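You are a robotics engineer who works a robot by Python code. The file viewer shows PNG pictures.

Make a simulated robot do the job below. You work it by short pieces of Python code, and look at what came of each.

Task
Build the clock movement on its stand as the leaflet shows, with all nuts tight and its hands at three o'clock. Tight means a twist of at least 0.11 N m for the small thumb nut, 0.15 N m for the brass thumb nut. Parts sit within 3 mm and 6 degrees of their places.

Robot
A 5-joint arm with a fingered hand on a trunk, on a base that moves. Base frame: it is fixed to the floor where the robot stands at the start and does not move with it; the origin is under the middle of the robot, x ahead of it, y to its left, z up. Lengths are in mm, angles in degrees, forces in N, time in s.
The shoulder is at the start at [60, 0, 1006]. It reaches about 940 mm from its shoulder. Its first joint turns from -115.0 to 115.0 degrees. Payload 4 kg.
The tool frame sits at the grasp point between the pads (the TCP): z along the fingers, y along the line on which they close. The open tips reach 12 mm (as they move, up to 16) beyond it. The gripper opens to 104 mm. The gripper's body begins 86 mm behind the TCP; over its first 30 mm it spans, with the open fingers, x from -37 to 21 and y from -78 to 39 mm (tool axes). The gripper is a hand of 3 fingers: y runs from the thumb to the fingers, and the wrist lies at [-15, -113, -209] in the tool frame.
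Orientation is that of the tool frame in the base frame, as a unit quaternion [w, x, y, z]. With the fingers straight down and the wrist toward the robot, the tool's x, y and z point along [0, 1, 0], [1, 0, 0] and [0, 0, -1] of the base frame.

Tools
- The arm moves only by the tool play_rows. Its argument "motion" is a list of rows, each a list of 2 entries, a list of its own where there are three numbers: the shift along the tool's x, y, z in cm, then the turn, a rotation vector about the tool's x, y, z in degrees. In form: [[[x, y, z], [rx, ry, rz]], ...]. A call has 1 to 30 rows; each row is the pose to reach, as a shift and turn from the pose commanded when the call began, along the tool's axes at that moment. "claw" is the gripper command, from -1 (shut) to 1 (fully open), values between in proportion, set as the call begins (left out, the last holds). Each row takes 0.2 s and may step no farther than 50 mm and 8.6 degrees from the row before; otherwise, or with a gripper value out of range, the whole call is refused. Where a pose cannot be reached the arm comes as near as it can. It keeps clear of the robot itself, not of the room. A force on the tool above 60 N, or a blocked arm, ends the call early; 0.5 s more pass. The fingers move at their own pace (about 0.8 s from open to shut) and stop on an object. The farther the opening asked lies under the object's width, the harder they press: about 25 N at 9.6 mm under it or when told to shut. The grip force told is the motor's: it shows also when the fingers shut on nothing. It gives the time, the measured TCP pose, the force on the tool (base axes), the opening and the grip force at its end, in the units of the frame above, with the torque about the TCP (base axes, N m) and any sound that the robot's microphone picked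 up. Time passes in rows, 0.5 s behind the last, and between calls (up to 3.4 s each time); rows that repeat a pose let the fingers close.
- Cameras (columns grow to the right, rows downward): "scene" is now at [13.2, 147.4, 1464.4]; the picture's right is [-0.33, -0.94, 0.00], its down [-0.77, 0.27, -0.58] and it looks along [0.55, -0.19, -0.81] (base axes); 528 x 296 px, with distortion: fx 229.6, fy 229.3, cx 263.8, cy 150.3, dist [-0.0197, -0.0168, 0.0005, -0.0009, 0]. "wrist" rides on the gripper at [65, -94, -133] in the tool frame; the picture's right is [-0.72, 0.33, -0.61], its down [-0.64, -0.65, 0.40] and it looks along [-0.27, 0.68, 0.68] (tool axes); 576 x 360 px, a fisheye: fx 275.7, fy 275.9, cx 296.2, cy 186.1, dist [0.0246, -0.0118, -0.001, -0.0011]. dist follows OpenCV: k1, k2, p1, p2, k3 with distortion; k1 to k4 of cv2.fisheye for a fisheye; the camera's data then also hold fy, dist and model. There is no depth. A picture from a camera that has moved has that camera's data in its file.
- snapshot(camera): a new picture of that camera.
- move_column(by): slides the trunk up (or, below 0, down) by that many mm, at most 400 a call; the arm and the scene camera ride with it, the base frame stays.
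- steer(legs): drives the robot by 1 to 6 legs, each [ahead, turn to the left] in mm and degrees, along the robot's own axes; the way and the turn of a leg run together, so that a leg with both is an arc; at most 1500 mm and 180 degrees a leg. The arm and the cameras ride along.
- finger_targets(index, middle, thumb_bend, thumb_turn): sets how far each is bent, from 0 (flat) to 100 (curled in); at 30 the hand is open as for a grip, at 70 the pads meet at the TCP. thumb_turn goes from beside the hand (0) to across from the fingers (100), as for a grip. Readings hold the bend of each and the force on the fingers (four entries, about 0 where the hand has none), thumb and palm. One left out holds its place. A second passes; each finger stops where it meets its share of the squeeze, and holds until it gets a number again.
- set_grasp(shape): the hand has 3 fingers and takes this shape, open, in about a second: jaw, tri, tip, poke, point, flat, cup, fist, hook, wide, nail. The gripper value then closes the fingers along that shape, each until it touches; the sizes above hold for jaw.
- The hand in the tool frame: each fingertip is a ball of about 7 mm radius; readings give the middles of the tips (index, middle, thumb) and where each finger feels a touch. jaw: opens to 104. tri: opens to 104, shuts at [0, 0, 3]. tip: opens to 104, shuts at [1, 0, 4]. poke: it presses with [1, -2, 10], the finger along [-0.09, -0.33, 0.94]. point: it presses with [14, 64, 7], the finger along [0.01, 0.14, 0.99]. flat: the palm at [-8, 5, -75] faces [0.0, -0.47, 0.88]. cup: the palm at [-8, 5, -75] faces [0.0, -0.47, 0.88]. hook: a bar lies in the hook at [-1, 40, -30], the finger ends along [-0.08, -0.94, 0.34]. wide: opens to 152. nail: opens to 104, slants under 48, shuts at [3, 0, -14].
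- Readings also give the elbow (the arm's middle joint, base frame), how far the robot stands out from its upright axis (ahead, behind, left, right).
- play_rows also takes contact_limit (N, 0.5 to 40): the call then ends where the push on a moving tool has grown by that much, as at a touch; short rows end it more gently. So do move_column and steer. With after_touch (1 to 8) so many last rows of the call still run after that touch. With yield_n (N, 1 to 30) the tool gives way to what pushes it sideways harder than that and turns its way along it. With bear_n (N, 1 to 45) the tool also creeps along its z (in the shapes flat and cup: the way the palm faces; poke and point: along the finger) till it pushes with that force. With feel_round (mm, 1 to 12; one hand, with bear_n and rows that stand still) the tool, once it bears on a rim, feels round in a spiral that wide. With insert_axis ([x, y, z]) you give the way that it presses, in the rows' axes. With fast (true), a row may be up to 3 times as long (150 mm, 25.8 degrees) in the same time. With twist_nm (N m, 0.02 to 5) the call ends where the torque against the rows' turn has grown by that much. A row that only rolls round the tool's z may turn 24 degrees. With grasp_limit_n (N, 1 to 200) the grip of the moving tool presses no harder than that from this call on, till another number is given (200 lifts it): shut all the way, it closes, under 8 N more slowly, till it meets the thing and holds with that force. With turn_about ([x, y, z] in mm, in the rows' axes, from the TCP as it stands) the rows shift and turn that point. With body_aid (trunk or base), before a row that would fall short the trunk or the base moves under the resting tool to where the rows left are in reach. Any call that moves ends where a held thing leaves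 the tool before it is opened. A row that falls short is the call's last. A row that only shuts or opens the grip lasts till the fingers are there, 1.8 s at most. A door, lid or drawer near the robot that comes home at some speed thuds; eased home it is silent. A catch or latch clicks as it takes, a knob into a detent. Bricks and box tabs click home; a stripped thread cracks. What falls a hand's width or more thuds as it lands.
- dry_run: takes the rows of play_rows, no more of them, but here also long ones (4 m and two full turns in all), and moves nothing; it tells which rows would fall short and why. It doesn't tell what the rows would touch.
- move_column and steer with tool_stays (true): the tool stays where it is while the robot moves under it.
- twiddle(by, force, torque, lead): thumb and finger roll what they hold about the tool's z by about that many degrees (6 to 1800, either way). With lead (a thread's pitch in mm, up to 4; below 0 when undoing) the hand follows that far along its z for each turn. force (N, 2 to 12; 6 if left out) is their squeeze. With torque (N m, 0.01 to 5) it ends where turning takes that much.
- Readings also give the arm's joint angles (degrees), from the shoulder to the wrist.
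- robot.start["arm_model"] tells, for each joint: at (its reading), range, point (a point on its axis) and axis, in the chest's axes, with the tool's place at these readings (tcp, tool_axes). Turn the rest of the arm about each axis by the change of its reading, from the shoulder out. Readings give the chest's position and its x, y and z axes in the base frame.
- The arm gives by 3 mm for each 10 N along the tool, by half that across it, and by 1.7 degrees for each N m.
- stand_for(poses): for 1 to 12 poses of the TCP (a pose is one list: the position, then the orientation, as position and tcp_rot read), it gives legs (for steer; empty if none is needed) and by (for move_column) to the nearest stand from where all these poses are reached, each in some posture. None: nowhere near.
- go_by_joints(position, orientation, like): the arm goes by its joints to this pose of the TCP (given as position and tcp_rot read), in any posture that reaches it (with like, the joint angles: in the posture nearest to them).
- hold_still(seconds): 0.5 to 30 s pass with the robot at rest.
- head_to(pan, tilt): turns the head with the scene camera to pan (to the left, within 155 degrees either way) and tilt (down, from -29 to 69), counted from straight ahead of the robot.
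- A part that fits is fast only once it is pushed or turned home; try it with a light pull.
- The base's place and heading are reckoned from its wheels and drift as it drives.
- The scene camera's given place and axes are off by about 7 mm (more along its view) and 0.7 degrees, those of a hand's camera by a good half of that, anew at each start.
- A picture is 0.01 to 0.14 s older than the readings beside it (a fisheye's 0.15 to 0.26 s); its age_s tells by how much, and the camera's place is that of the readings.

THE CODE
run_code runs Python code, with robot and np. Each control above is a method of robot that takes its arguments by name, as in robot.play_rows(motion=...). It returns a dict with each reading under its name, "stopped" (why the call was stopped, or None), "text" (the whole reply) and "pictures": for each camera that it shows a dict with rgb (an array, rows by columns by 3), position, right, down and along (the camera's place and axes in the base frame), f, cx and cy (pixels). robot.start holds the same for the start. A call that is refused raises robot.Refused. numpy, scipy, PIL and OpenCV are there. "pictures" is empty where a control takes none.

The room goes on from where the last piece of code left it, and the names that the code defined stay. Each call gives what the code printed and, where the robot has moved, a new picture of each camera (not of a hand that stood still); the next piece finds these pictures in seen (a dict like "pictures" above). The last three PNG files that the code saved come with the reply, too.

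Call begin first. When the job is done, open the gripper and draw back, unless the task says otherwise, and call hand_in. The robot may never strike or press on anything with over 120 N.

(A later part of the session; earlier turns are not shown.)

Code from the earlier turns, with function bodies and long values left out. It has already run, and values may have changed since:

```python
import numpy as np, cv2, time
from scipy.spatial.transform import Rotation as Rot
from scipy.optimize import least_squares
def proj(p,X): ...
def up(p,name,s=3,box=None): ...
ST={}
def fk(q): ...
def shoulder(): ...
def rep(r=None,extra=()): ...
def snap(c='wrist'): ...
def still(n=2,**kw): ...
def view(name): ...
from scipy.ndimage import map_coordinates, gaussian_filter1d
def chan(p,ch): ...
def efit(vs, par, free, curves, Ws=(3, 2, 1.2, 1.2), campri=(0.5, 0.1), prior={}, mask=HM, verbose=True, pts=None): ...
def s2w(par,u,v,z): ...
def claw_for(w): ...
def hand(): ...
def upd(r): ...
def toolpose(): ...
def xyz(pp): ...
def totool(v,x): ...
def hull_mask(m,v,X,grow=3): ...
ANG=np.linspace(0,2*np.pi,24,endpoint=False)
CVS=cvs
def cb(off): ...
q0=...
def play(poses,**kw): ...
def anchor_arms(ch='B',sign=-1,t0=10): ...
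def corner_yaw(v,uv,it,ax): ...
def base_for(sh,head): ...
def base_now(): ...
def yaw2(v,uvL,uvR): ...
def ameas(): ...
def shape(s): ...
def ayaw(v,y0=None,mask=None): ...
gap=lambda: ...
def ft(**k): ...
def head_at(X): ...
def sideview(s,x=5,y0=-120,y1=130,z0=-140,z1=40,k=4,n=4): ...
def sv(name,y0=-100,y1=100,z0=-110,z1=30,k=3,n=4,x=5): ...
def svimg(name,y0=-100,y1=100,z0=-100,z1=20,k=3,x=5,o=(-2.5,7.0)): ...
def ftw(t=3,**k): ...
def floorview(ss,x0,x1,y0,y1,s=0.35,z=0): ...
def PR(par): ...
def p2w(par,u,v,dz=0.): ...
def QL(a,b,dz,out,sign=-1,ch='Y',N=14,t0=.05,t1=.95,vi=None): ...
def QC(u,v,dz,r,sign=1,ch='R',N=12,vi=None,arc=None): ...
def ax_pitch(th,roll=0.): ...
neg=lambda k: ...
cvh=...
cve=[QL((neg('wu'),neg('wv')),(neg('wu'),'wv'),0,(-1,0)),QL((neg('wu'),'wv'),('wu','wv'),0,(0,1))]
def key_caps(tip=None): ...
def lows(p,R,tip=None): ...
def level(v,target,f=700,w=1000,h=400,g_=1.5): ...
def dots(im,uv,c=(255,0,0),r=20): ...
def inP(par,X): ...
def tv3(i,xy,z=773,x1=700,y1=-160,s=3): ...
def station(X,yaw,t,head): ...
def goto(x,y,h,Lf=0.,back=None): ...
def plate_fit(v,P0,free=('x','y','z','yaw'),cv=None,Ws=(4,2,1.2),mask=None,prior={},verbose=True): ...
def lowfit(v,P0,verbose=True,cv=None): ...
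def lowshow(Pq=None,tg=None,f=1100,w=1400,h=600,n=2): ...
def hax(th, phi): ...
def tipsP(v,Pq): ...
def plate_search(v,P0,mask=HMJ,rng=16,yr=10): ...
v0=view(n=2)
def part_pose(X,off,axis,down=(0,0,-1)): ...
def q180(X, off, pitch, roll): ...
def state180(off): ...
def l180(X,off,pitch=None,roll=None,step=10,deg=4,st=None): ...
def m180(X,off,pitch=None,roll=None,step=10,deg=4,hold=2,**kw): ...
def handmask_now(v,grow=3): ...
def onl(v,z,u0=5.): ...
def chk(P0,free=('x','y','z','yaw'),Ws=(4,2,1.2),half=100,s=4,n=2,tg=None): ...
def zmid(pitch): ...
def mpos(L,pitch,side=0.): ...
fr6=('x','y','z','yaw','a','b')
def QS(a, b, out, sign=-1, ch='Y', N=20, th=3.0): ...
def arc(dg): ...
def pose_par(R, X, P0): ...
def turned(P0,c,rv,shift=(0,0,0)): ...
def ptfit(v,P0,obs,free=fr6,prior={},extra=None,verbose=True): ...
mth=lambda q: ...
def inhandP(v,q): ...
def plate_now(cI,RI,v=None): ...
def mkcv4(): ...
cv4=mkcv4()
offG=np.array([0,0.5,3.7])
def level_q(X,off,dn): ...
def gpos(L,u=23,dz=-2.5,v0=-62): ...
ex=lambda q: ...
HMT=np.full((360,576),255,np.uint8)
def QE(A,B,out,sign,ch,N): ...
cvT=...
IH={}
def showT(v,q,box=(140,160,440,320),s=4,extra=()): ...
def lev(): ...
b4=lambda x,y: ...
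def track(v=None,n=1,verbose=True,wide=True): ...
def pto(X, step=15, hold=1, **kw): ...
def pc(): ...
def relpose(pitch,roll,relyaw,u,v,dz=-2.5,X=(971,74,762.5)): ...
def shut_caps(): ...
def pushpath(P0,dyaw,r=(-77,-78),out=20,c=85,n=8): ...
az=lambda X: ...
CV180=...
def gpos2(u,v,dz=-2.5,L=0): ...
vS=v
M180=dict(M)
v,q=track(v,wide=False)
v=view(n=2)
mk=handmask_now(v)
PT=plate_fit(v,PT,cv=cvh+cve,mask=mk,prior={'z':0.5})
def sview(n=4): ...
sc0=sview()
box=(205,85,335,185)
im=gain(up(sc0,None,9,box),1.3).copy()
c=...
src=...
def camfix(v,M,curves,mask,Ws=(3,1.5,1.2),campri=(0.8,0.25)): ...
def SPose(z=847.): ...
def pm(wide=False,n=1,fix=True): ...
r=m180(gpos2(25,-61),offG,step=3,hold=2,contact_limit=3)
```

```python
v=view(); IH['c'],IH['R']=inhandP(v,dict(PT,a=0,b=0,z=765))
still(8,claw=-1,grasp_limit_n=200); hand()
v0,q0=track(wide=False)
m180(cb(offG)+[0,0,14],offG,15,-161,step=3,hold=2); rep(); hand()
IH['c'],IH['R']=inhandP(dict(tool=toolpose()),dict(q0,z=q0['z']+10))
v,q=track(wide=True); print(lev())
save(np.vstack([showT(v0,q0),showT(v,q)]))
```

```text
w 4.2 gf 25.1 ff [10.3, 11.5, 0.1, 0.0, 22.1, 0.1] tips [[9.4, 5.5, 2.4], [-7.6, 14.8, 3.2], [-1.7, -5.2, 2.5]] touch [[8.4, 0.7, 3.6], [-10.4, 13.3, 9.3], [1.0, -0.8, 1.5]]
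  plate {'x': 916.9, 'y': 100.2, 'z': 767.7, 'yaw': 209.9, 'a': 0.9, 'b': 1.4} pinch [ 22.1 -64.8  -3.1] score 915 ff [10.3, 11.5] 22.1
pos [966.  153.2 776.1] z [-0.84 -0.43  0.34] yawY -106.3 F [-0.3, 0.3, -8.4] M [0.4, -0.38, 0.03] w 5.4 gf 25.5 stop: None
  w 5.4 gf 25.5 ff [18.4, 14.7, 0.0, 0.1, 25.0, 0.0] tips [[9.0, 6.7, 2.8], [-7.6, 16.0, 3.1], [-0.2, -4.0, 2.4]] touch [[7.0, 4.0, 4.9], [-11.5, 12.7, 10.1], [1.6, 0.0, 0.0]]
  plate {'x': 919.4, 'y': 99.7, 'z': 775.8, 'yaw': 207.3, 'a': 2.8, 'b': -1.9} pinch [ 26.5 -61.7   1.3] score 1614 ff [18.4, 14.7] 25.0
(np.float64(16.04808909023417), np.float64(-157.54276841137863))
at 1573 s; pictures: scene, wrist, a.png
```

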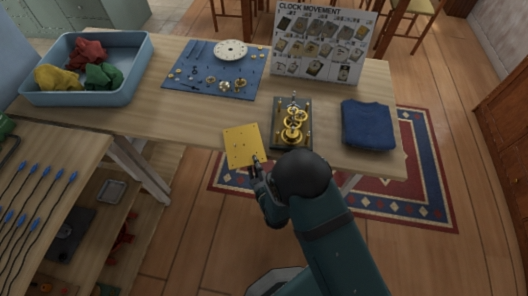

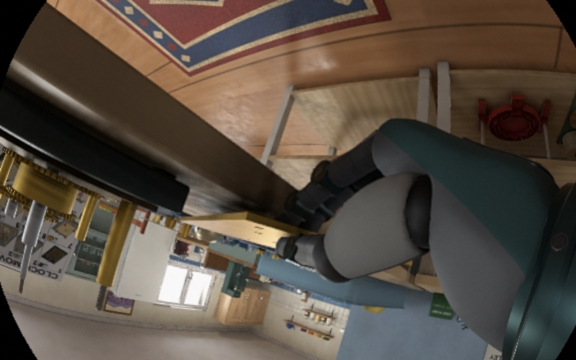

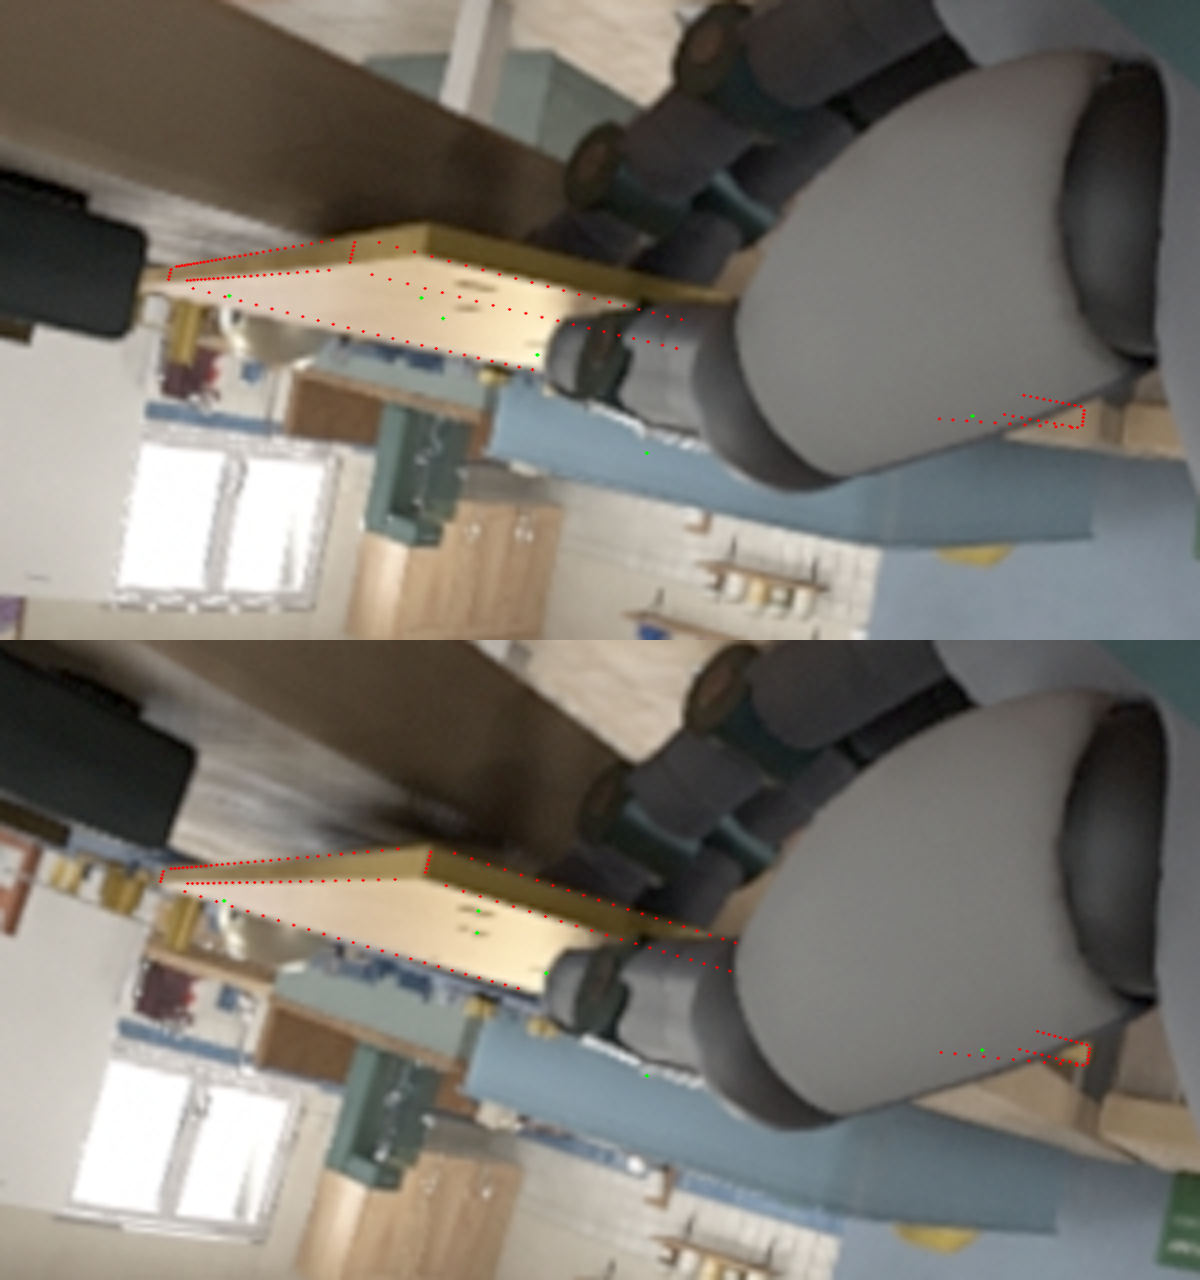

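```python
c=pc(); pto(c+[0,0,25],step=8,hold=0)
pto(np.r_[c[:2],945],step=22,hold=0)
T=np.array([M180['sx'],M180['sy'],945.]); pto(T,step=22,hold=0)
pto(T+[0,0,-30],step=10,hold=3); rep(); hand()
v,q=pm(wide=True); print(lev(),state180(offG))
save(showT(v,q,extra=[(s2w(M180,0,0,[898,883,878]),(0,255,255))]))
```

```text
pos [856.8 298.2 916.6] z [-0.94 -0.14  0.31] yawY -118.0 F [0.0, 0.2, -8.8] M [0.27, -0.55, -0.02] w 5.7 gf 25.2 stop: None
  w 5.7 gf 25.2 ff [19.2, 13.0, 0.0, 0.1, 23.9, 0.0] tips [[9.9, 7.5, 2.8], [-10.4, 13.9, 2.7], [1.1, -5.0, 1.7]] touch [[8.5, 3.7, 4.7], [-13.5, 11.8, 9.5], [2.5, -1.5, 0.4]]
  centre u -1.1 v -0.1 under z 911.9 | dyaw 0.35 | far end low 1.1 right low 4.2 | pinch [ 27.1 -61.5   2.1] ff [19.2, 13.0] 23.9 F [0.0, 0.2, -8.8] t 1579.9
    dcam [-0.36 -0.26  0.36 -0.04 -0.26  0.13] [24, 14, 12, 9, 10, 10, 6, 6, 4, 5, 4, 4] [7, 12, 7, 13, 6]
(np.float64(16.205766723515538), np.float64(-161.91373524499687)) (array([852.73, 297.58, 916.32]), np.float64(16.047540629489205), np.float64(-157.54055793652498))
at 1580 s; pictures: scene, wrist, a.png
```

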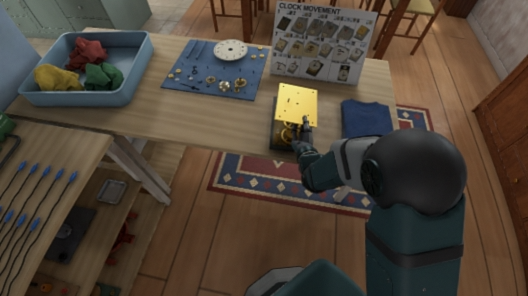

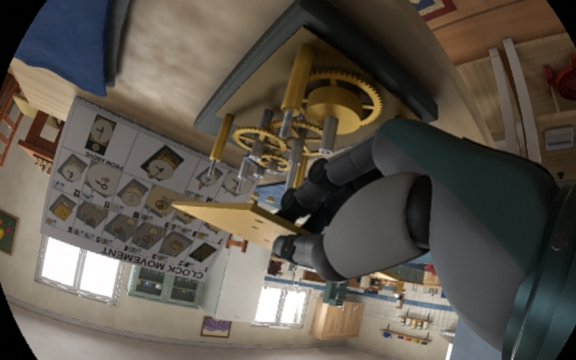

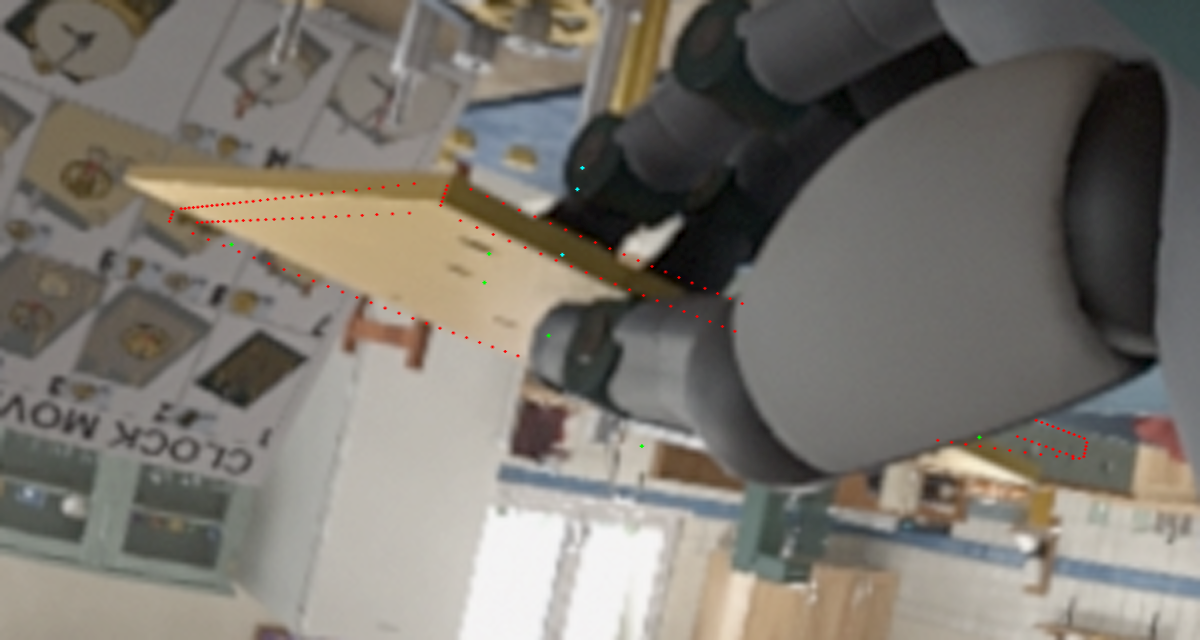

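```python
def px(x,y,box=(140,160),s=4): return np.array([box[0]+(x+.5)/s-.5,box[1]+(y+.5)/s-.5])
obs=[((70,-90,0),px(449,203)),((70,-90,-4),px(456,175)),((70,90,0),px(124,181)),((70,90,-4),px(129,168)),((-70,-90,0),px(1035,487)),((0,0,0),px(505,322)),((55,-75,0),px(475,244)),((40,-45,0),px(460,270))]
def clickfit(v,q0,obs):
    L=np.array([o[0] for o in obs],float); uv=np.array([o[1] for o in obs])
    def f(x): 
        q=dict(q0); q.update(zip(fr6,x)); return (proj(v,p2w(q,*L.T))-uv).ravel()
    s=least_squares(f,[q0[k] for k in fr6]); q=dict(q0); q.update(zip(fr6,s.x)); print('res',s.fun.round(1)); return q
def report(v,q):
    e=inP(SPose(),xyz(q)); n_=PR(q)[:,2]@PR(SPose())
    print('  centre u %.1f v %.1f under z %.1f | dyaw %.2f | far end low %.1f right low %.1f | pinch'%(e[0],e[1],q['z']-4,q['yaw']-M180['syaw'],np.degrees(n_[0]),np.degrees(-n_[1])),inP(q,totool(v,offG)).round(1))
q1=clickfit(v,q,obs); report(v,q1)
src='''
_LT=None
def tsearch(v,P0,rolls,yaws,pitches,dzs=(0,),k=6):
    Z=dict(x=0,y=0,z=0,yaw=0.,a=0,b=0); Ls=[fn(Z,v) for fn,_,_,_ in cvT]
    L=np.vstack([a for a,b in Ls]); Lo=np.vstack([a+(b-a)*2.0 for a,b in Ls]); Li=2*L-Lo
    ids=np.concatenate([[i]*len(a) for i,(a,b) in enumerate(Ls)]); sg=np.array([c[1] for c in cvT])[ids]; chs=np.array([c[2] for c in cvT])[ids]
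    wt=np.array([3. if len(a)<=10 else 1. for a,b in Ls])[ids]
    c=totool(v,offG); R0=PR(P0); g=np.array([(r,y,p,dz) for r in rolls for y in yaws for p in pitches for dz in dzs],float)
    Rs=Rot.from_rotvec(np.radians(g[:,:1]*R0[:,0]+g[:,1:2]*R0[:,2]+g[:,2:3]*R0[:,1])).as_matrix()
    def W(L): return np.einsum('kij,nj->kni',Rs,xyz(P0)-c+L@R0.T)+c+g[:,None,3:4]*R0[:,2]
    a=proj(v,W(L).reshape(-1,3)).reshape(len(g),-1,2); b=proj(v,W(Lo).reshape(-1,3)).reshape(len(g),-1,2)
    n=b-a; n/=np.linalg.norm(n,axis=2)[...,None]+1e-9; S=np.zeros(len(g))
    ok=HMT[np.clip(a[...,1].round().astype(int),0,359),np.clip(a[...,0].round().astype(int),0,575)]>0
    for ch in set(chs):
        m=chs==ch; I=chan(v,ch); s=lambda p: map_coordinates(I,[p[...,1],p[...,0]],order=1,mode='nearest')
        d=(s(a[:,m]+1.2*n[:,m])-s(a[:,m]-1.2*n[:,m]))*sg[m]; S+=(np.clip(d,-5,30)*wt[m]*ok[:,m]).sum(1)
    out=[]; used=[]
    for i in np.argsort(-S):
        if any(np.abs(g[i,:3]-u[:3]).max()<1.1 for u in used): continue
        used.append(g[i]); q=turned(P0,c,g[i,0]*R0[:,0]+g[i,1]*R0[:,2]+g[i,2]*R0[:,1],g[i,3]*R0[:,2]); out.append((S[i],g[i],q))
        if len(out)>=k: break
    return out
def track(v=None,n=1,verbose=True,wide=True):
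    v=view(n=n) if v is None else v; P0=plate_now(IH['c'],IH['R'],v); best=None
    cand=tsearch(v,P0,np.arange(-12,12.1,.75),np.arange(-6,6.1,1),np.arange(-4,4.1,.8),(-1.5,0,1.5),k=4 if wide else 2)
    for s0,g_,q in cand:
        try: q,_,_,O=efit([v],q,list(fr6),cvT,Ws=(3,2,1.2,1.2),campri=None,mask=HMT,prior=dict(x=2,y=2,z=2,yaw=3,a=3,b=3),verbose=False)
        except ValueError: continue
        s=tsearch(v,q,[0],[0],[0],k=1)[0][0]
        if best is None or s>best[0]: best=(s,q,O)
    s,q,O=best; v['O']=O; v['score']=s; IH['c'],IH['R']=inhandP(v,q)
    if verbose: print('  plate',{k:round(float(q[k]),1) for k in fr6},'pinch',inP(q,totool(v,offG)).round(1),'score',int(s))
    return v,q
'''
open('lib39.py','w').write(src); exec(src)
import time; t=time.time(); v,q=track(v); print(time.time()-t); report(v,q); print(lev())
save(showT(v,q,extra=[(s2w(M180,0,0,[898,883,878]),(0,255,255))]))
```

```text
res [-1.4  0.1  0.1 -0.8 -0.3 -0.1 -0.  -0.4 -0.5 -0.4  0.6  0.6  1.4  0.6  0.2  0.3]
  centre u 7.6 v 2.8 under z 911.8 | dyaw -4.53 | far end low 2.4 right low 7.2 | pinch [ 23.7 -62.6   1.1]
  plate {'x': 793.1, 'y': 268.6, 'z': 915.5, 'yaw': 185.1, 'a': -3.7, 'b': 6.6} pinch [ 23.1 -61.9   1.1] score 5566
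9.275392532348633
  centre u 7.9 v 2.0 under z 911.5 | dyaw -4.34 | far end low 2.6 right low 7.1 | pinch [ 23.1 -61.9   1.1]
(np.float64(15.347929095137616), np.float64(-165.22322528130098))
at 1580 s; pictures: a.png
```

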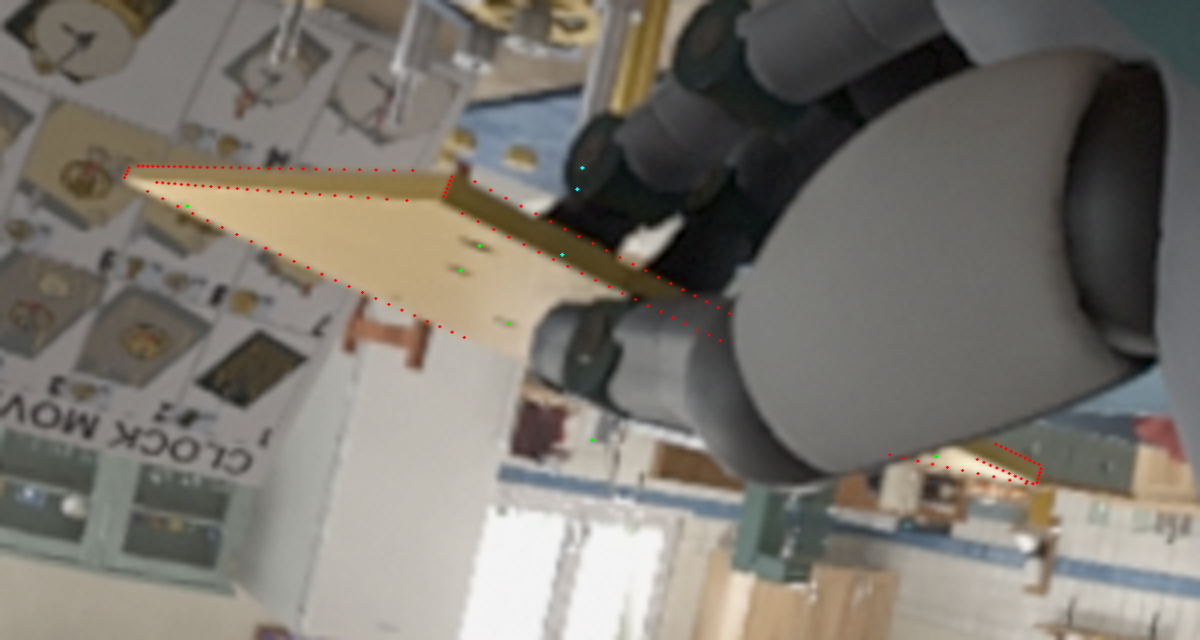

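```python
src='''
def proc(v,wide=False,fix=True):
    if fix:
        P0=plate_now(IH['c'],IH['R'],v); m=HMT.copy()
        hull_mask(m,v,p2w(P0,[70,70,-70,-70]*2,[90,-90,90,-90]*2,[6]*4+[-10]*4),2)
        v=camfix(v,M180,CV180,m)
    v,q=track(v,wide=wide,verbose=False); report(v,q); print('      score',int(v['score']),'ff',v.get('ff'),'t',v.get('t'),'dcam',v['dcam'].round(1) if fix else '')
    return v,q
def vw():
    v=view(); v['ff']=[ST['finger forces'][i] for i in (0,1,4)]; v['t']=ST['clock']; v['F']=ST['ft_force']; return v
def burst(k=3):
    vs=[vw()]
    for i in range(k-1): upd(robot.hold_still(seconds=0.5)); vs.append(vw())
    return vs
'''
open('lib40.py','w').write(src); exec(src)
pto(T+[0,0,-32],step=5,hold=2)
vs=burst(4); R_=[proc(v) for v in vs]; v,q=R_[-1]; print(lev(),state180(offG)); hand()
save(showT(v,q,extra=[(s2w(M180,0,0,[898,883,878]),(0,255,255))]))
```

```text
centre u -5.9 v -1.2 under z 910.0 | dyaw 0.53 | far end low -0.3 right low -0.1 | pinch [ 24.7 -61.7   0.9]
      score 5873 ff [19.5, 12.7, 24.0] t 1581.4 dcam [ 0.3 -1.2  0.4 -0.1 -0.2  0.2]
  centre u -11.9 v -3.2 under z 909.7 | dyaw 3.71 | far end low -1.7 right low -4.3 | pinch [ 27.7 -61.3   0.4]
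      score 5671 ff [18.2, 14.4, 24.5] t 1581.9 dcam [ 0.3 -1.   0.3  0.1 -0.2  0.2]
  centre u -11.2 v -3.3 under z 909.6 | dyaw 3.67 | far end low -1.8 right low -4.4 | pinch [ 27.4 -61.1   0.4]
      score 5737 ff [17.9, 14.5, 24.6] t 1582.4 dcam [ 0.2 -0.7  0.2  0.  -0.2  0.2]
  centre u -11.0 v -2.9 under z 910.1 | dyaw 3.59 | far end low -1.8 right low -4.4 | pinch [ 27.4 -61.2   0.4]
      score 5584 ff [17.9, 14.6, 24.5] t 1582.9 dcam [-0.4 -0.8  0.7  0.1 -0.1  0.2]
(np.float64(16.185997088039073), np.float64(-160.38626999386057)) (array([854.89, 291.78, 914.11]), np.float64(15.349034339389249), np.float64(-165.22660112251253))
  w 5.5 gf 24.8 ff [17.9, 14.6, 0.1, 0.0, 24.5, 0.0] tips [[7.1, 6.5, 2.9], [-8.9, 14.5, 2.1], [-1.7, -4.0, 2.1]] touch [[5.9, 3.4, 4.4], [-13.3, 11.6, 10.1], [0.5, -1.0, 0.1]]
at 1583 s; pictures: scene, wrist, a.png
```

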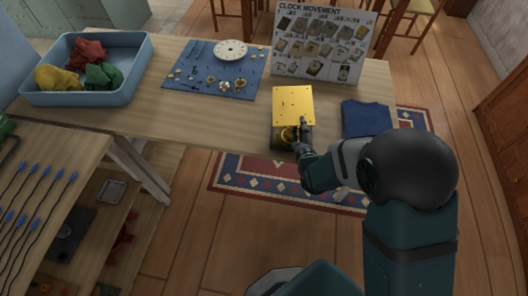

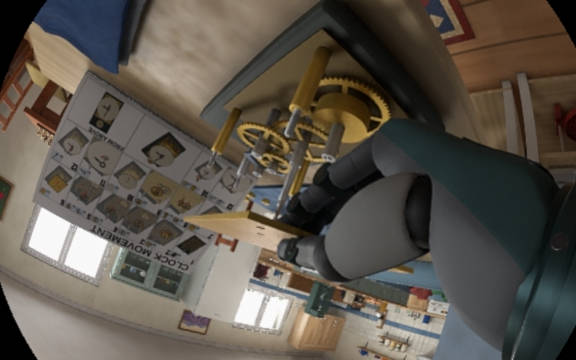

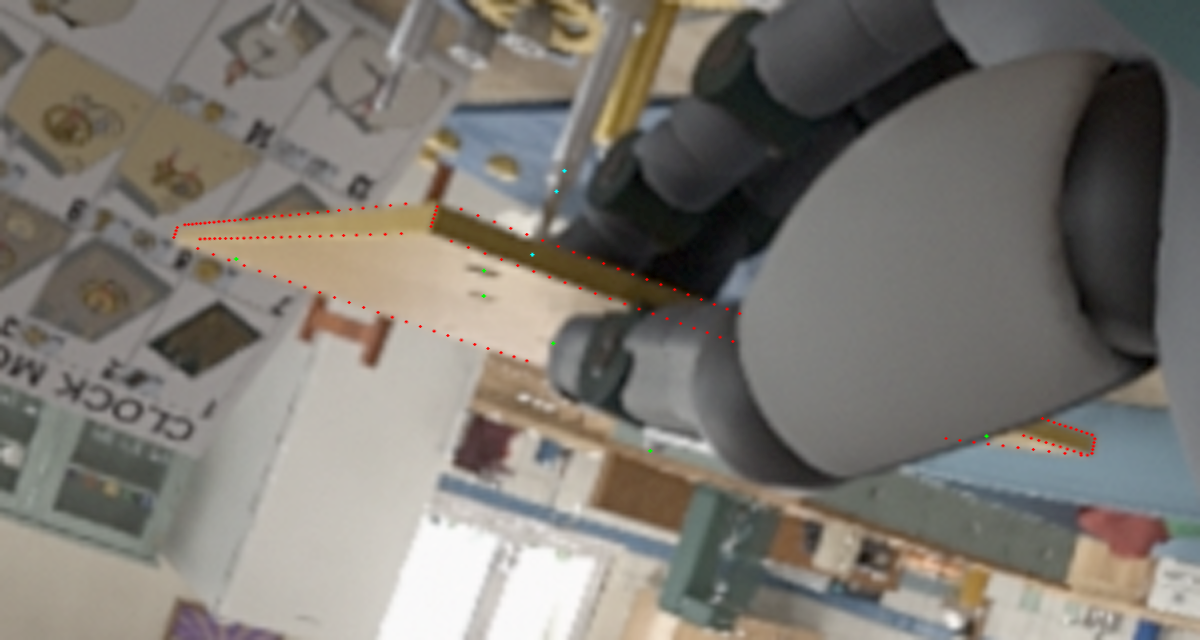

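```python
def pgo(q,z,du=0,dv=0,step=3,hold=2,pitch=None,roll=None,**kw):
    # bring the measured centre hole (underside) to the arbor's axis at height z
    d=s2w(dict(M180,sz=0),du,dv,z)-p2w(q,0,0,-4); off=IH['c']-4*IH['R'][:,2]
    return m180(cb(off)+d,off,pitch,roll,step=step,deg=1,hold=hold,**kw)
pgo(q,903)
vs=burst(2); R_=[proc(v) for v in vs]; v,q=R_[-1]; print(lev(),state180(offG)); hand()
save(showT(v,q,extra=[(s2w(M180,0,0,[898,883,878]),(0,255,255))]))
```

```text
centre u -0.4 v -0.9 under z 903.1 | dyaw 3.00 | far end low -1.6 right low -3.9 | pinch [ 27.2 -61.1   0.4]
      score 5630 ff [18.6, 14.5, 24.9] t 1584.6 dcam [ 0.3 -1.2  0.8 -0.1 -0.2  0.1]
  centre u -0.3 v -0.6 under z 902.8 | dyaw 3.01 | far end low -1.7 right low -3.9 | pinch [ 27.3 -61.2   0.4]
      score 5654 ff [18.5, 14.3, 25.0] t 1585.2 dcam [ 0.1 -1.1  0.6 -0.1 -0.2  0.1]
(np.float64(16.26022115785301), np.float64(-160.7195493235144)) (array([851.03, 301.06, 906.97]), np.float64(15.349034491851683), np.float64(-165.22505866781202))
  w 5.5 gf 25.0 ff [18.5, 14.3, 0.1, 0.1, 25.0, 0.0] tips [[7.1, 6.5, 2.9], [-8.8, 13.8, 1.9], [-0.8, -5.7, 2.4]] touch [[5.3, 3.3, 5.1], [-13.2, 12.5, 9.9], [-0.5, -1.4, -0.2]]
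at 1585 s; pictures: scene, wrist, a.png
```

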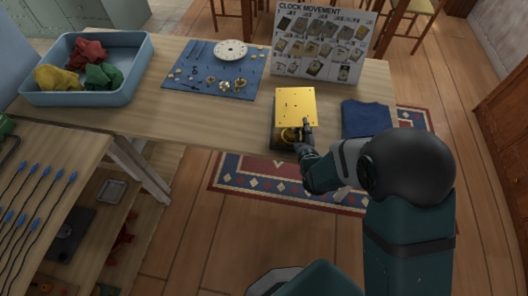

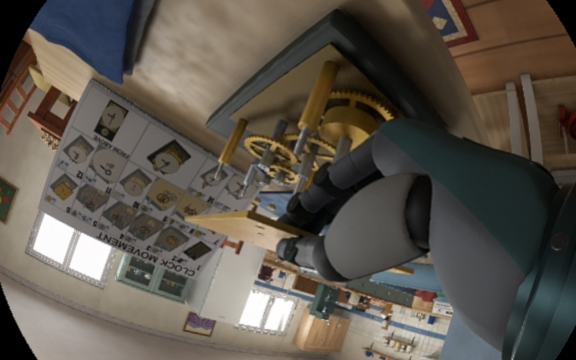

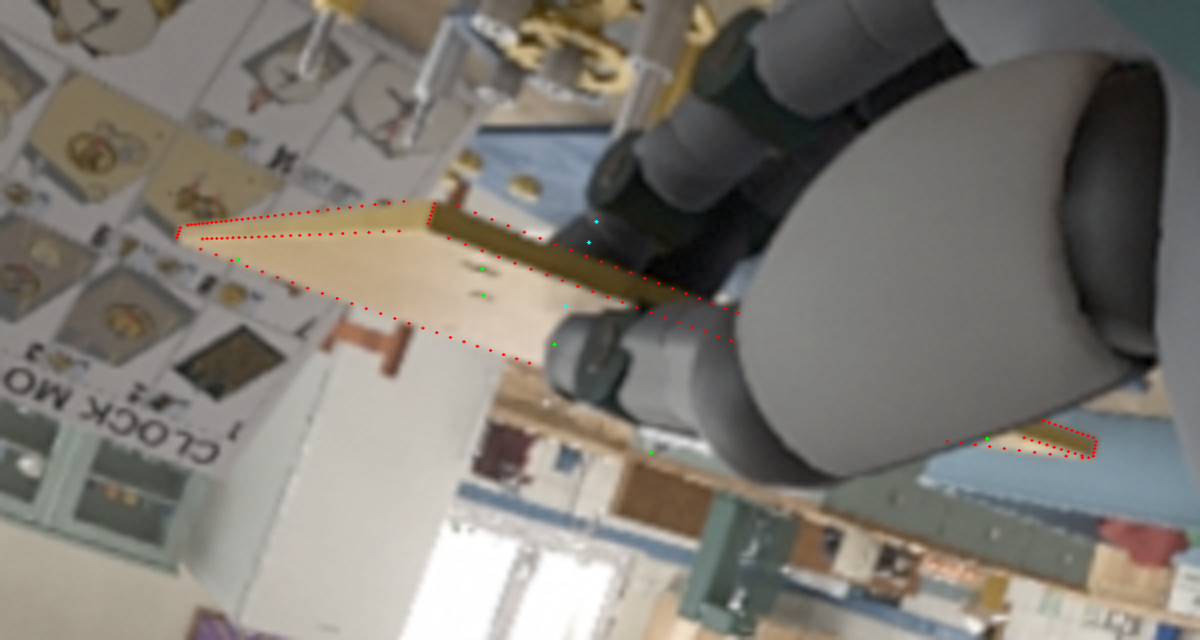

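```python
pgo(q,901,hold=1)
off=IH['c']-4*IH['R'][:,2]
r=m180(cb(off)+[0,0,-14],off,step=2,hold=2,contact_limit=2.6); rep(); hand()
v,q=proc(vw()); print(lev(),state180(offG))
save(showT(v,q,extra=[(s2w(M180,0,0,[898,883,878]),(0,255,255))]))
```

```text
pos [852.6 302.7 889.6] z [-0.92 -0.2   0.35] yawY -129.5 F [-0.2, -0.2, -9.3] M [0.35, -0.49, -0.01] w 5.5 gf 25.2 stop: None
  w 5.5 gf 25.2 ff [18.7, 14.6, 0.1, 0.0, 25.0, 0.1] tips [[7.1, 6.5, 2.9], [-8.8, 13.8, 1.9], [-0.8, -5.7, 2.4]] touch [[6.3, 4.1, 5.0], [-13.2, 11.5, 9.3], [1.2, -0.9, -0.5]]
  centre u -0.4 v 1.2 under z 887.2 | dyaw 3.20 | far end low -1.8 right low -3.9 | pinch [ 27.3 -61.3   0.4]
      score 5260 ff [18.7, 14.6, 25.0] t 1587.6 dcam [-0.7 -0.9  1.  -0.1 -0.1  0.1]
(np.float64(16.32361839997364), np.float64(-160.6085541686076)) (array([850.51, 300.99, 891.13]), np.float64(15.349034491117337), np.float64(-165.2259819528203))
at 1588 s; pictures: scene, wrist, a.png
```

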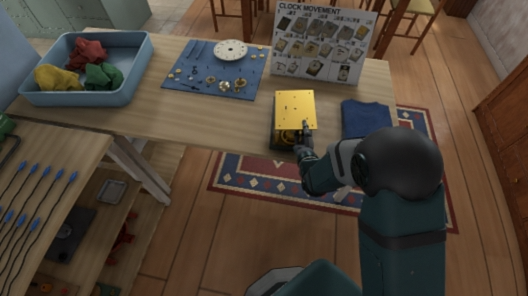

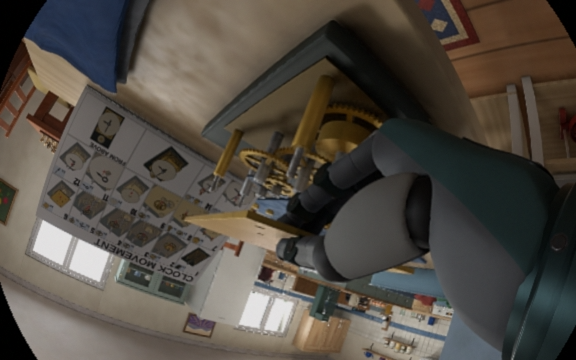

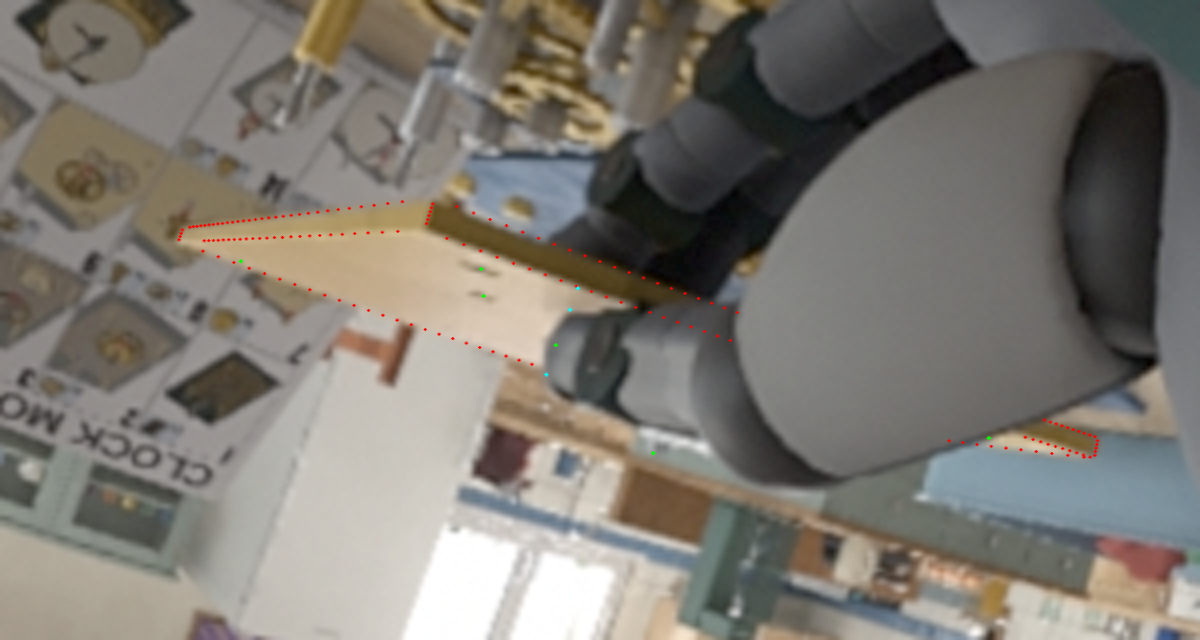

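```python
pgo(q,886,dv=0.4,hold=1)
off=IH['c']-4*IH['R'][:,2]
r=m180(cb(off)+[0,0,-15],off,step=1.5,hold=2,contact_limit=2.6); rep(); hand()
v,q=proc(vw()); print(lev(),state180(offG))
save(showT(v,q,extra=[(s2w(M180,0,0,[898,883,878]),(0,255,255))]))
```

```text
extra: {'stopped in row 10': "the force on the tool changed by as much as was asked; the commanded pose now lies on the row's line, as far a"}
pos [855.  302.9 878. ] z [-0.92 -0.2   0.35] yawY -129.7 F [-2.1, -0.7, -7.4] M [0.26, -0.38, -0.01] w 5.3 gf 25.1 stop: stopped in row 10: the force on the tool changed by as much as was asked; the commanded pose now lies on the row's line, as far along as the tool got
  w 5.3 gf 25.1 ff [16.7, 13.5, 0.1, 0.0, 23.5, 0.0] tips [[8.8, 6.1, 3.2], [-9.3, 12.6, 2.4], [0.5, -6.0, 1.6]] touch [[7.8, 3.1, 4.1], [-13.4, 11.1, 8.9], [2.8, -1.7, 0.4]]
  centre u 0.8 v -0.7 under z 877.1 | dyaw 3.10 | far end low -2.1 right low -1.3 | pinch [ 26.  -61.    0.2]
      score 5950 ff [16.7, 13.5, 23.5] t 1591.0 dcam [-0.6 -1.   1.  -0.2 -0.1  0.3]
(np.float64(17.078551388482367), np.float64(-163.08721131042958)) (array([851.37, 301.27, 878.84]), np.float64(15.347971798006952), np.float64(-165.22381793998656))
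at 1591 s; pictures: scene, wrist, a.png
```

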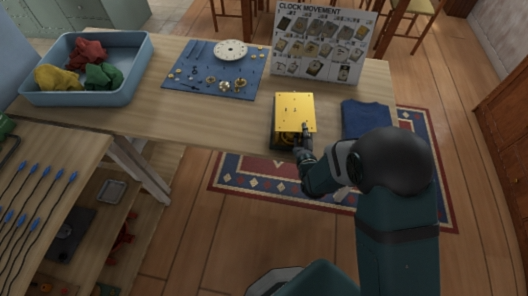

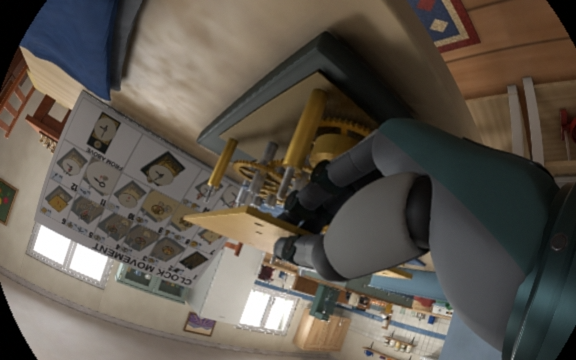

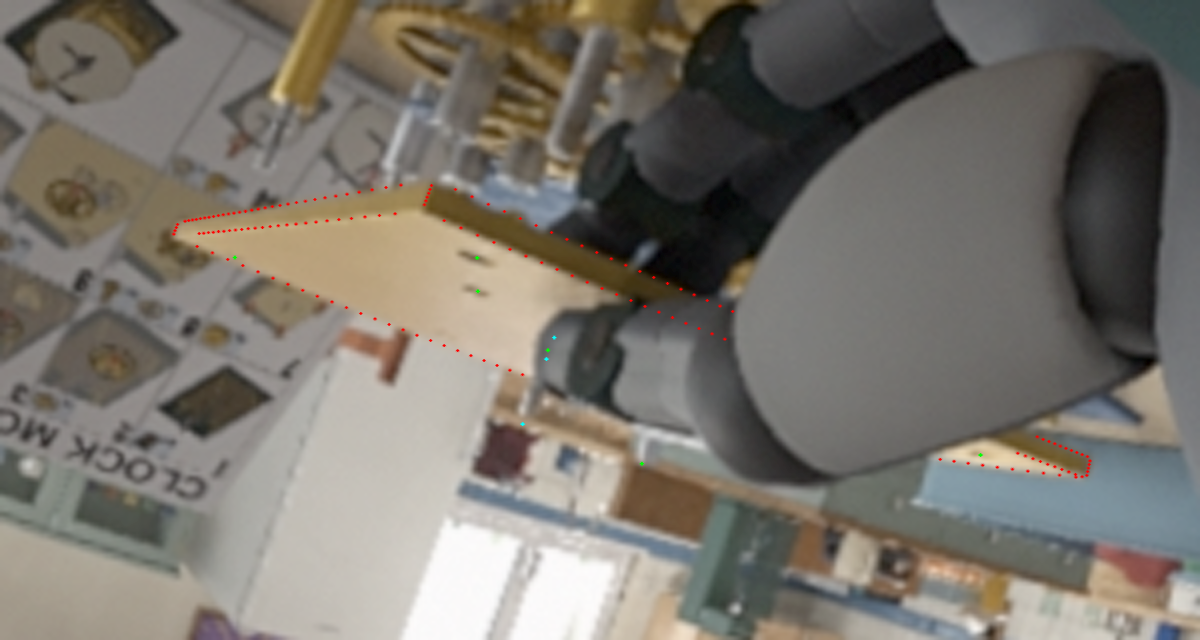

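```python
off=IH['c']-4*IH['R'][:,2]
dU=s2w(M180,1,0,0)-s2w(M180,0,0,0); dV=s2w(M180,0,1,0)-s2w(M180,0,0,0)
m180(cb(off)+[0,0,2.0]+dV*1.0,off,16.3,None,step=1,deg=1,hold=2); rep(); hand()
r=m180(cb(off)+[0,0,-10],off,step=1.5,hold=2,contact_limit=3.2); rep(); hand()
v,q=proc(vw()); print(lev(),state180(offG))
save(showT(v,q,extra=[(s2w(M180,0,0,[898,883,878]),(0,255,255))]))
```

```text
pos [854.8 302.  881.1] z [-0.92 -0.21  0.34] yawY -128.9 F [1.0, 0.6, -7.9] M [0.31, -0.43, 0.03] w 5.3 gf 25.1 stop: None
  w 5.3 gf 25.1 ff [17.0, 15.4, 0.0, 0.0, 24.4, 0.0] tips [[8.8, 6.1, 3.2], [-9.3, 14.6, 1.6], [0.5, -6.0, 1.6]] touch [[8.1, 3.3, 4.2], [-13.0, 11.0, 9.5], [1.2, -1.2, -0.3]]
  extra: {'stopped in row 4': "the force on the tool changed by as much as was asked; the commanded pose now lies on the row's line, as far a"}
pos [853.9 301.4 877.4] z [-0.92 -0.2   0.34] yawY -129.1 F [0.0, 1.1, -5.4] M [0.23, -0.31, 0.01] w 4.9 gf 24.8 stop: stopped in row 4: the force on the tool changed by as much as was asked; the commanded pose now lies on the row's line, as far along as the tool got
  w 4.9 gf 24.8 ff [16.1, 12.3, 0.1, 0.0, 22.9, 0.0] tips [[10.1, 5.5, 3.0], [-8.7, 13.2, 1.4], [1.0, -6.3, 2.6]] touch [[8.8, 1.8, 4.2], [-12.6, 10.9, 9.1], [2.1, -0.3, 1.8]]
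  centre u 0.3 v 0.3 under z 876.5 | dyaw 3.61 | far end low -1.9 right low -1.1 | pinch [ 25.6 -61.    0.2]
      score 5670 ff [16.1, 12.3, 22.9] t 1593.5 dcam [-0.7 -0.7  1.  -0.1 -0.   0.1]
(np.float64(17.685818973384357), np.float64(-163.6228803022031)) (array([850.35, 301.07, 878.18]), np.float64(16.317838994862868), np.float64(-165.22318278730137))
at 1593 s; pictures: scene, wrist, a.png
```

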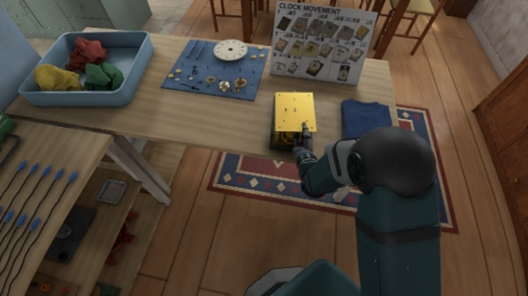

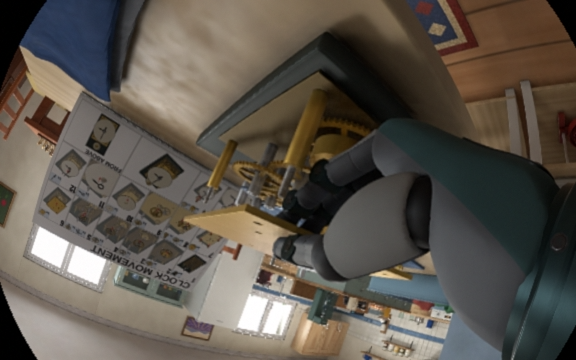

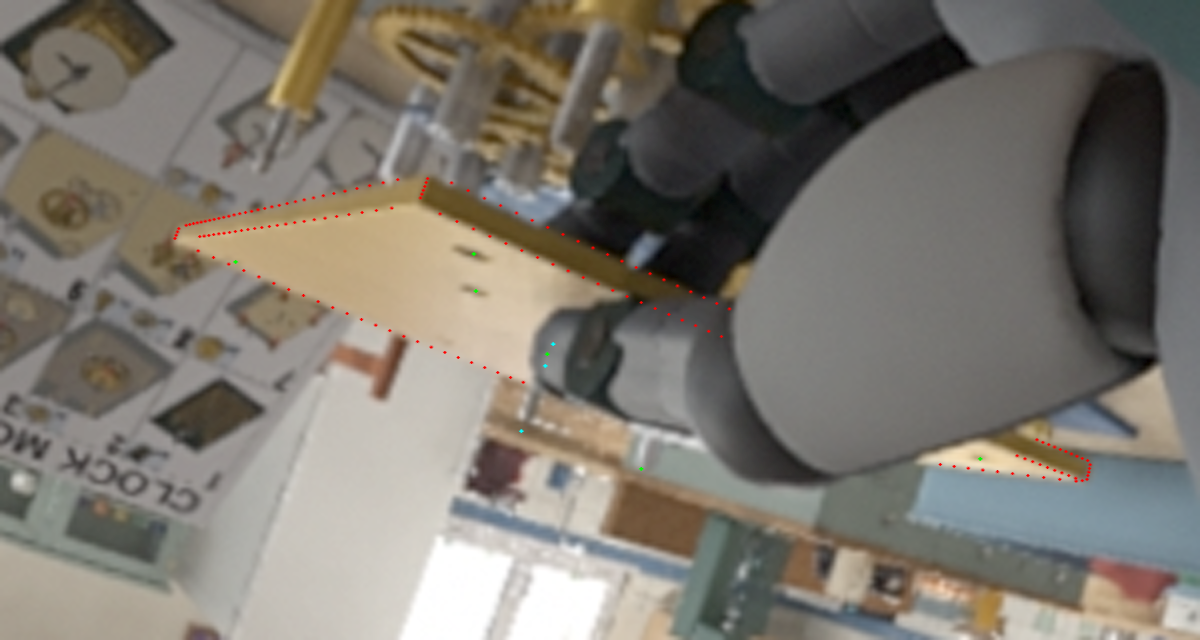

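```python
def wig(offs,off,**kw):
    X0,p0,r0=state180(off); ps=[fk(q180(X0+dU*a+dV*b+[0,0,c],off,p0,r0)) for a,b,c in offs]
    return play(ps,**kw)
c0=ST['cmd']
r=wig([(-1,0,0),(-2,0,0),(-2,0,0),(-1,-0.5,0),(0,-0.7,0),(1,-0.5,0),(1.5,0,0),(1,0.5,0),(0,0.8,0),(-1,0.6,0),(-1.5,0,0),(-1,0,0),(-1,0,0),(-1,0,0)],off); rep(); hand(); print(ST.get('mean force'))
v,q=proc(vw()); print(lev(),state180(offG))
save(showT(v,q,extra=[(s2w(M180,0,0,[896,881,876]),(0,255,255))]))
```

```text
pos [854.1 301.1 878.9] z [-0.92 -0.21  0.34] yawY -129.1 F [-0.4, -0.3, -5.2] M [0.23, -0.35, 0.0] w 4.9 gf 24.9 stop: None
  w 4.9 gf 24.9 ff [16.4, 12.6, 0.0, 0.1, 22.9, 0.0] tips [[10.1, 5.5, 3.0], [-8.3, 13.6, 4.0], [1.0, -6.3, 2.6]] touch [[8.9, 1.9, 4.5], [-13.0, 11.7, 8.9], [1.8, -0.7, 0.0]]
[-0.27, -0.13, -5.78]
  centre u 0.3 v 0.7 under z 876.7 | dyaw 2.88 | far end low -1.4 right low -1.6 | pinch [ 25.5 -61.1   0.2]
      score 5535 ff [16.4, 12.6, 22.9] t 1596.3 dcam [-0.7 -1.   1.4 -0.  -0.1  0.1]
(np.float64(17.21679533911373), np.float64(-163.2873747207918)) (array([850.46, 300.16, 878.18]), np.float64(16.31024738933006), np.float64(-165.22209021429464))
at 1596 s; pictures: scene, wrist, a.png
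```

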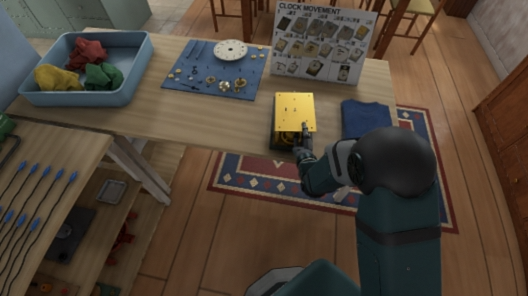

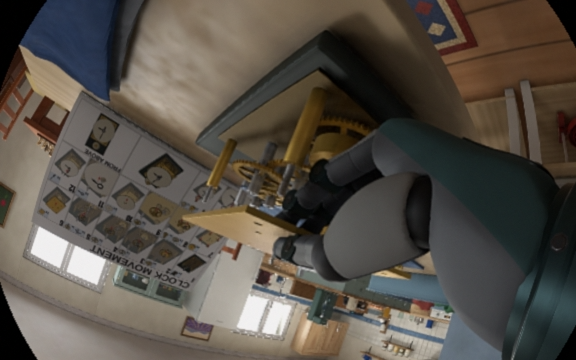

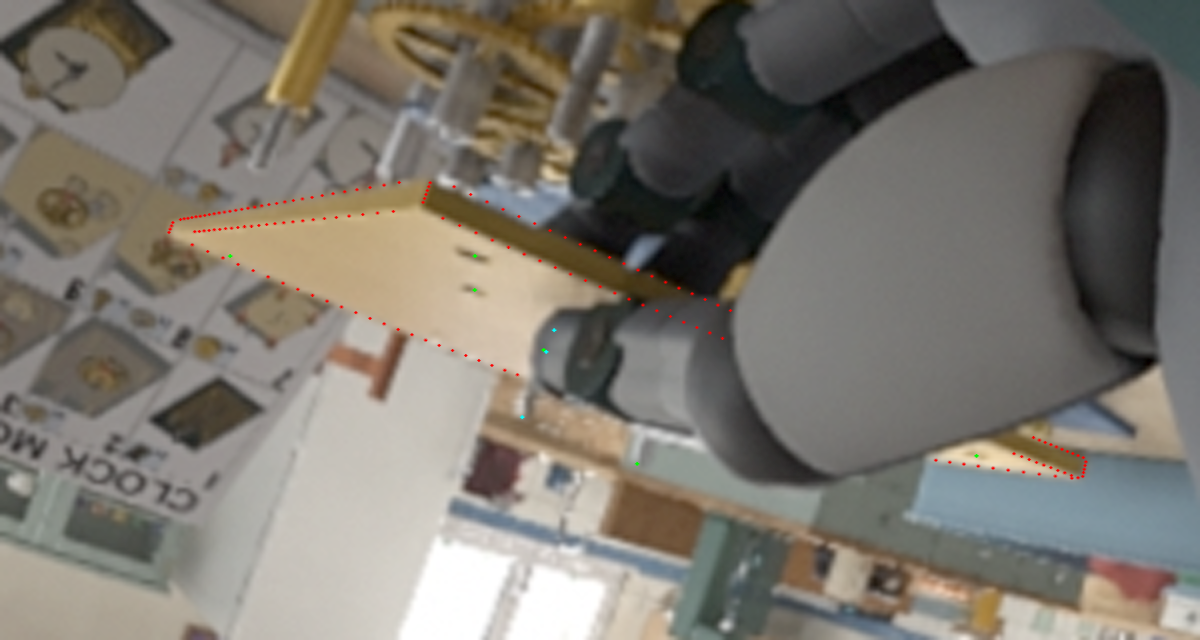

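```python
im,to,back=level(v,s2w(M180,0,0,884),f=5000,w=900,h=700,g_=1.3)
dots(im,to(s2w(M180,0,0,np.arange(876,899,2.))),(0,255,255),30)
dots(im,to(p2w(q,3.7*np.cos(ANG),3.7*np.sin(ANG),0)),(255,0,0),30); dots(im,to(p2w(q,0,0,0)+np.outer(np.arange(0,20,2),[0,0,1])),(255,0,0),30)
im2,to,back=level(vS,s2w(M180,0,0,874),f=3200,w=700,h=700,g_=1.3)
dots(im2,to(s2w(M180,0,0,np.arange(850,899,2.))),(0,255,255),30)
save(np.hstack([im,im2]))
```

```text
at 1596 s; pictures: a.png
```

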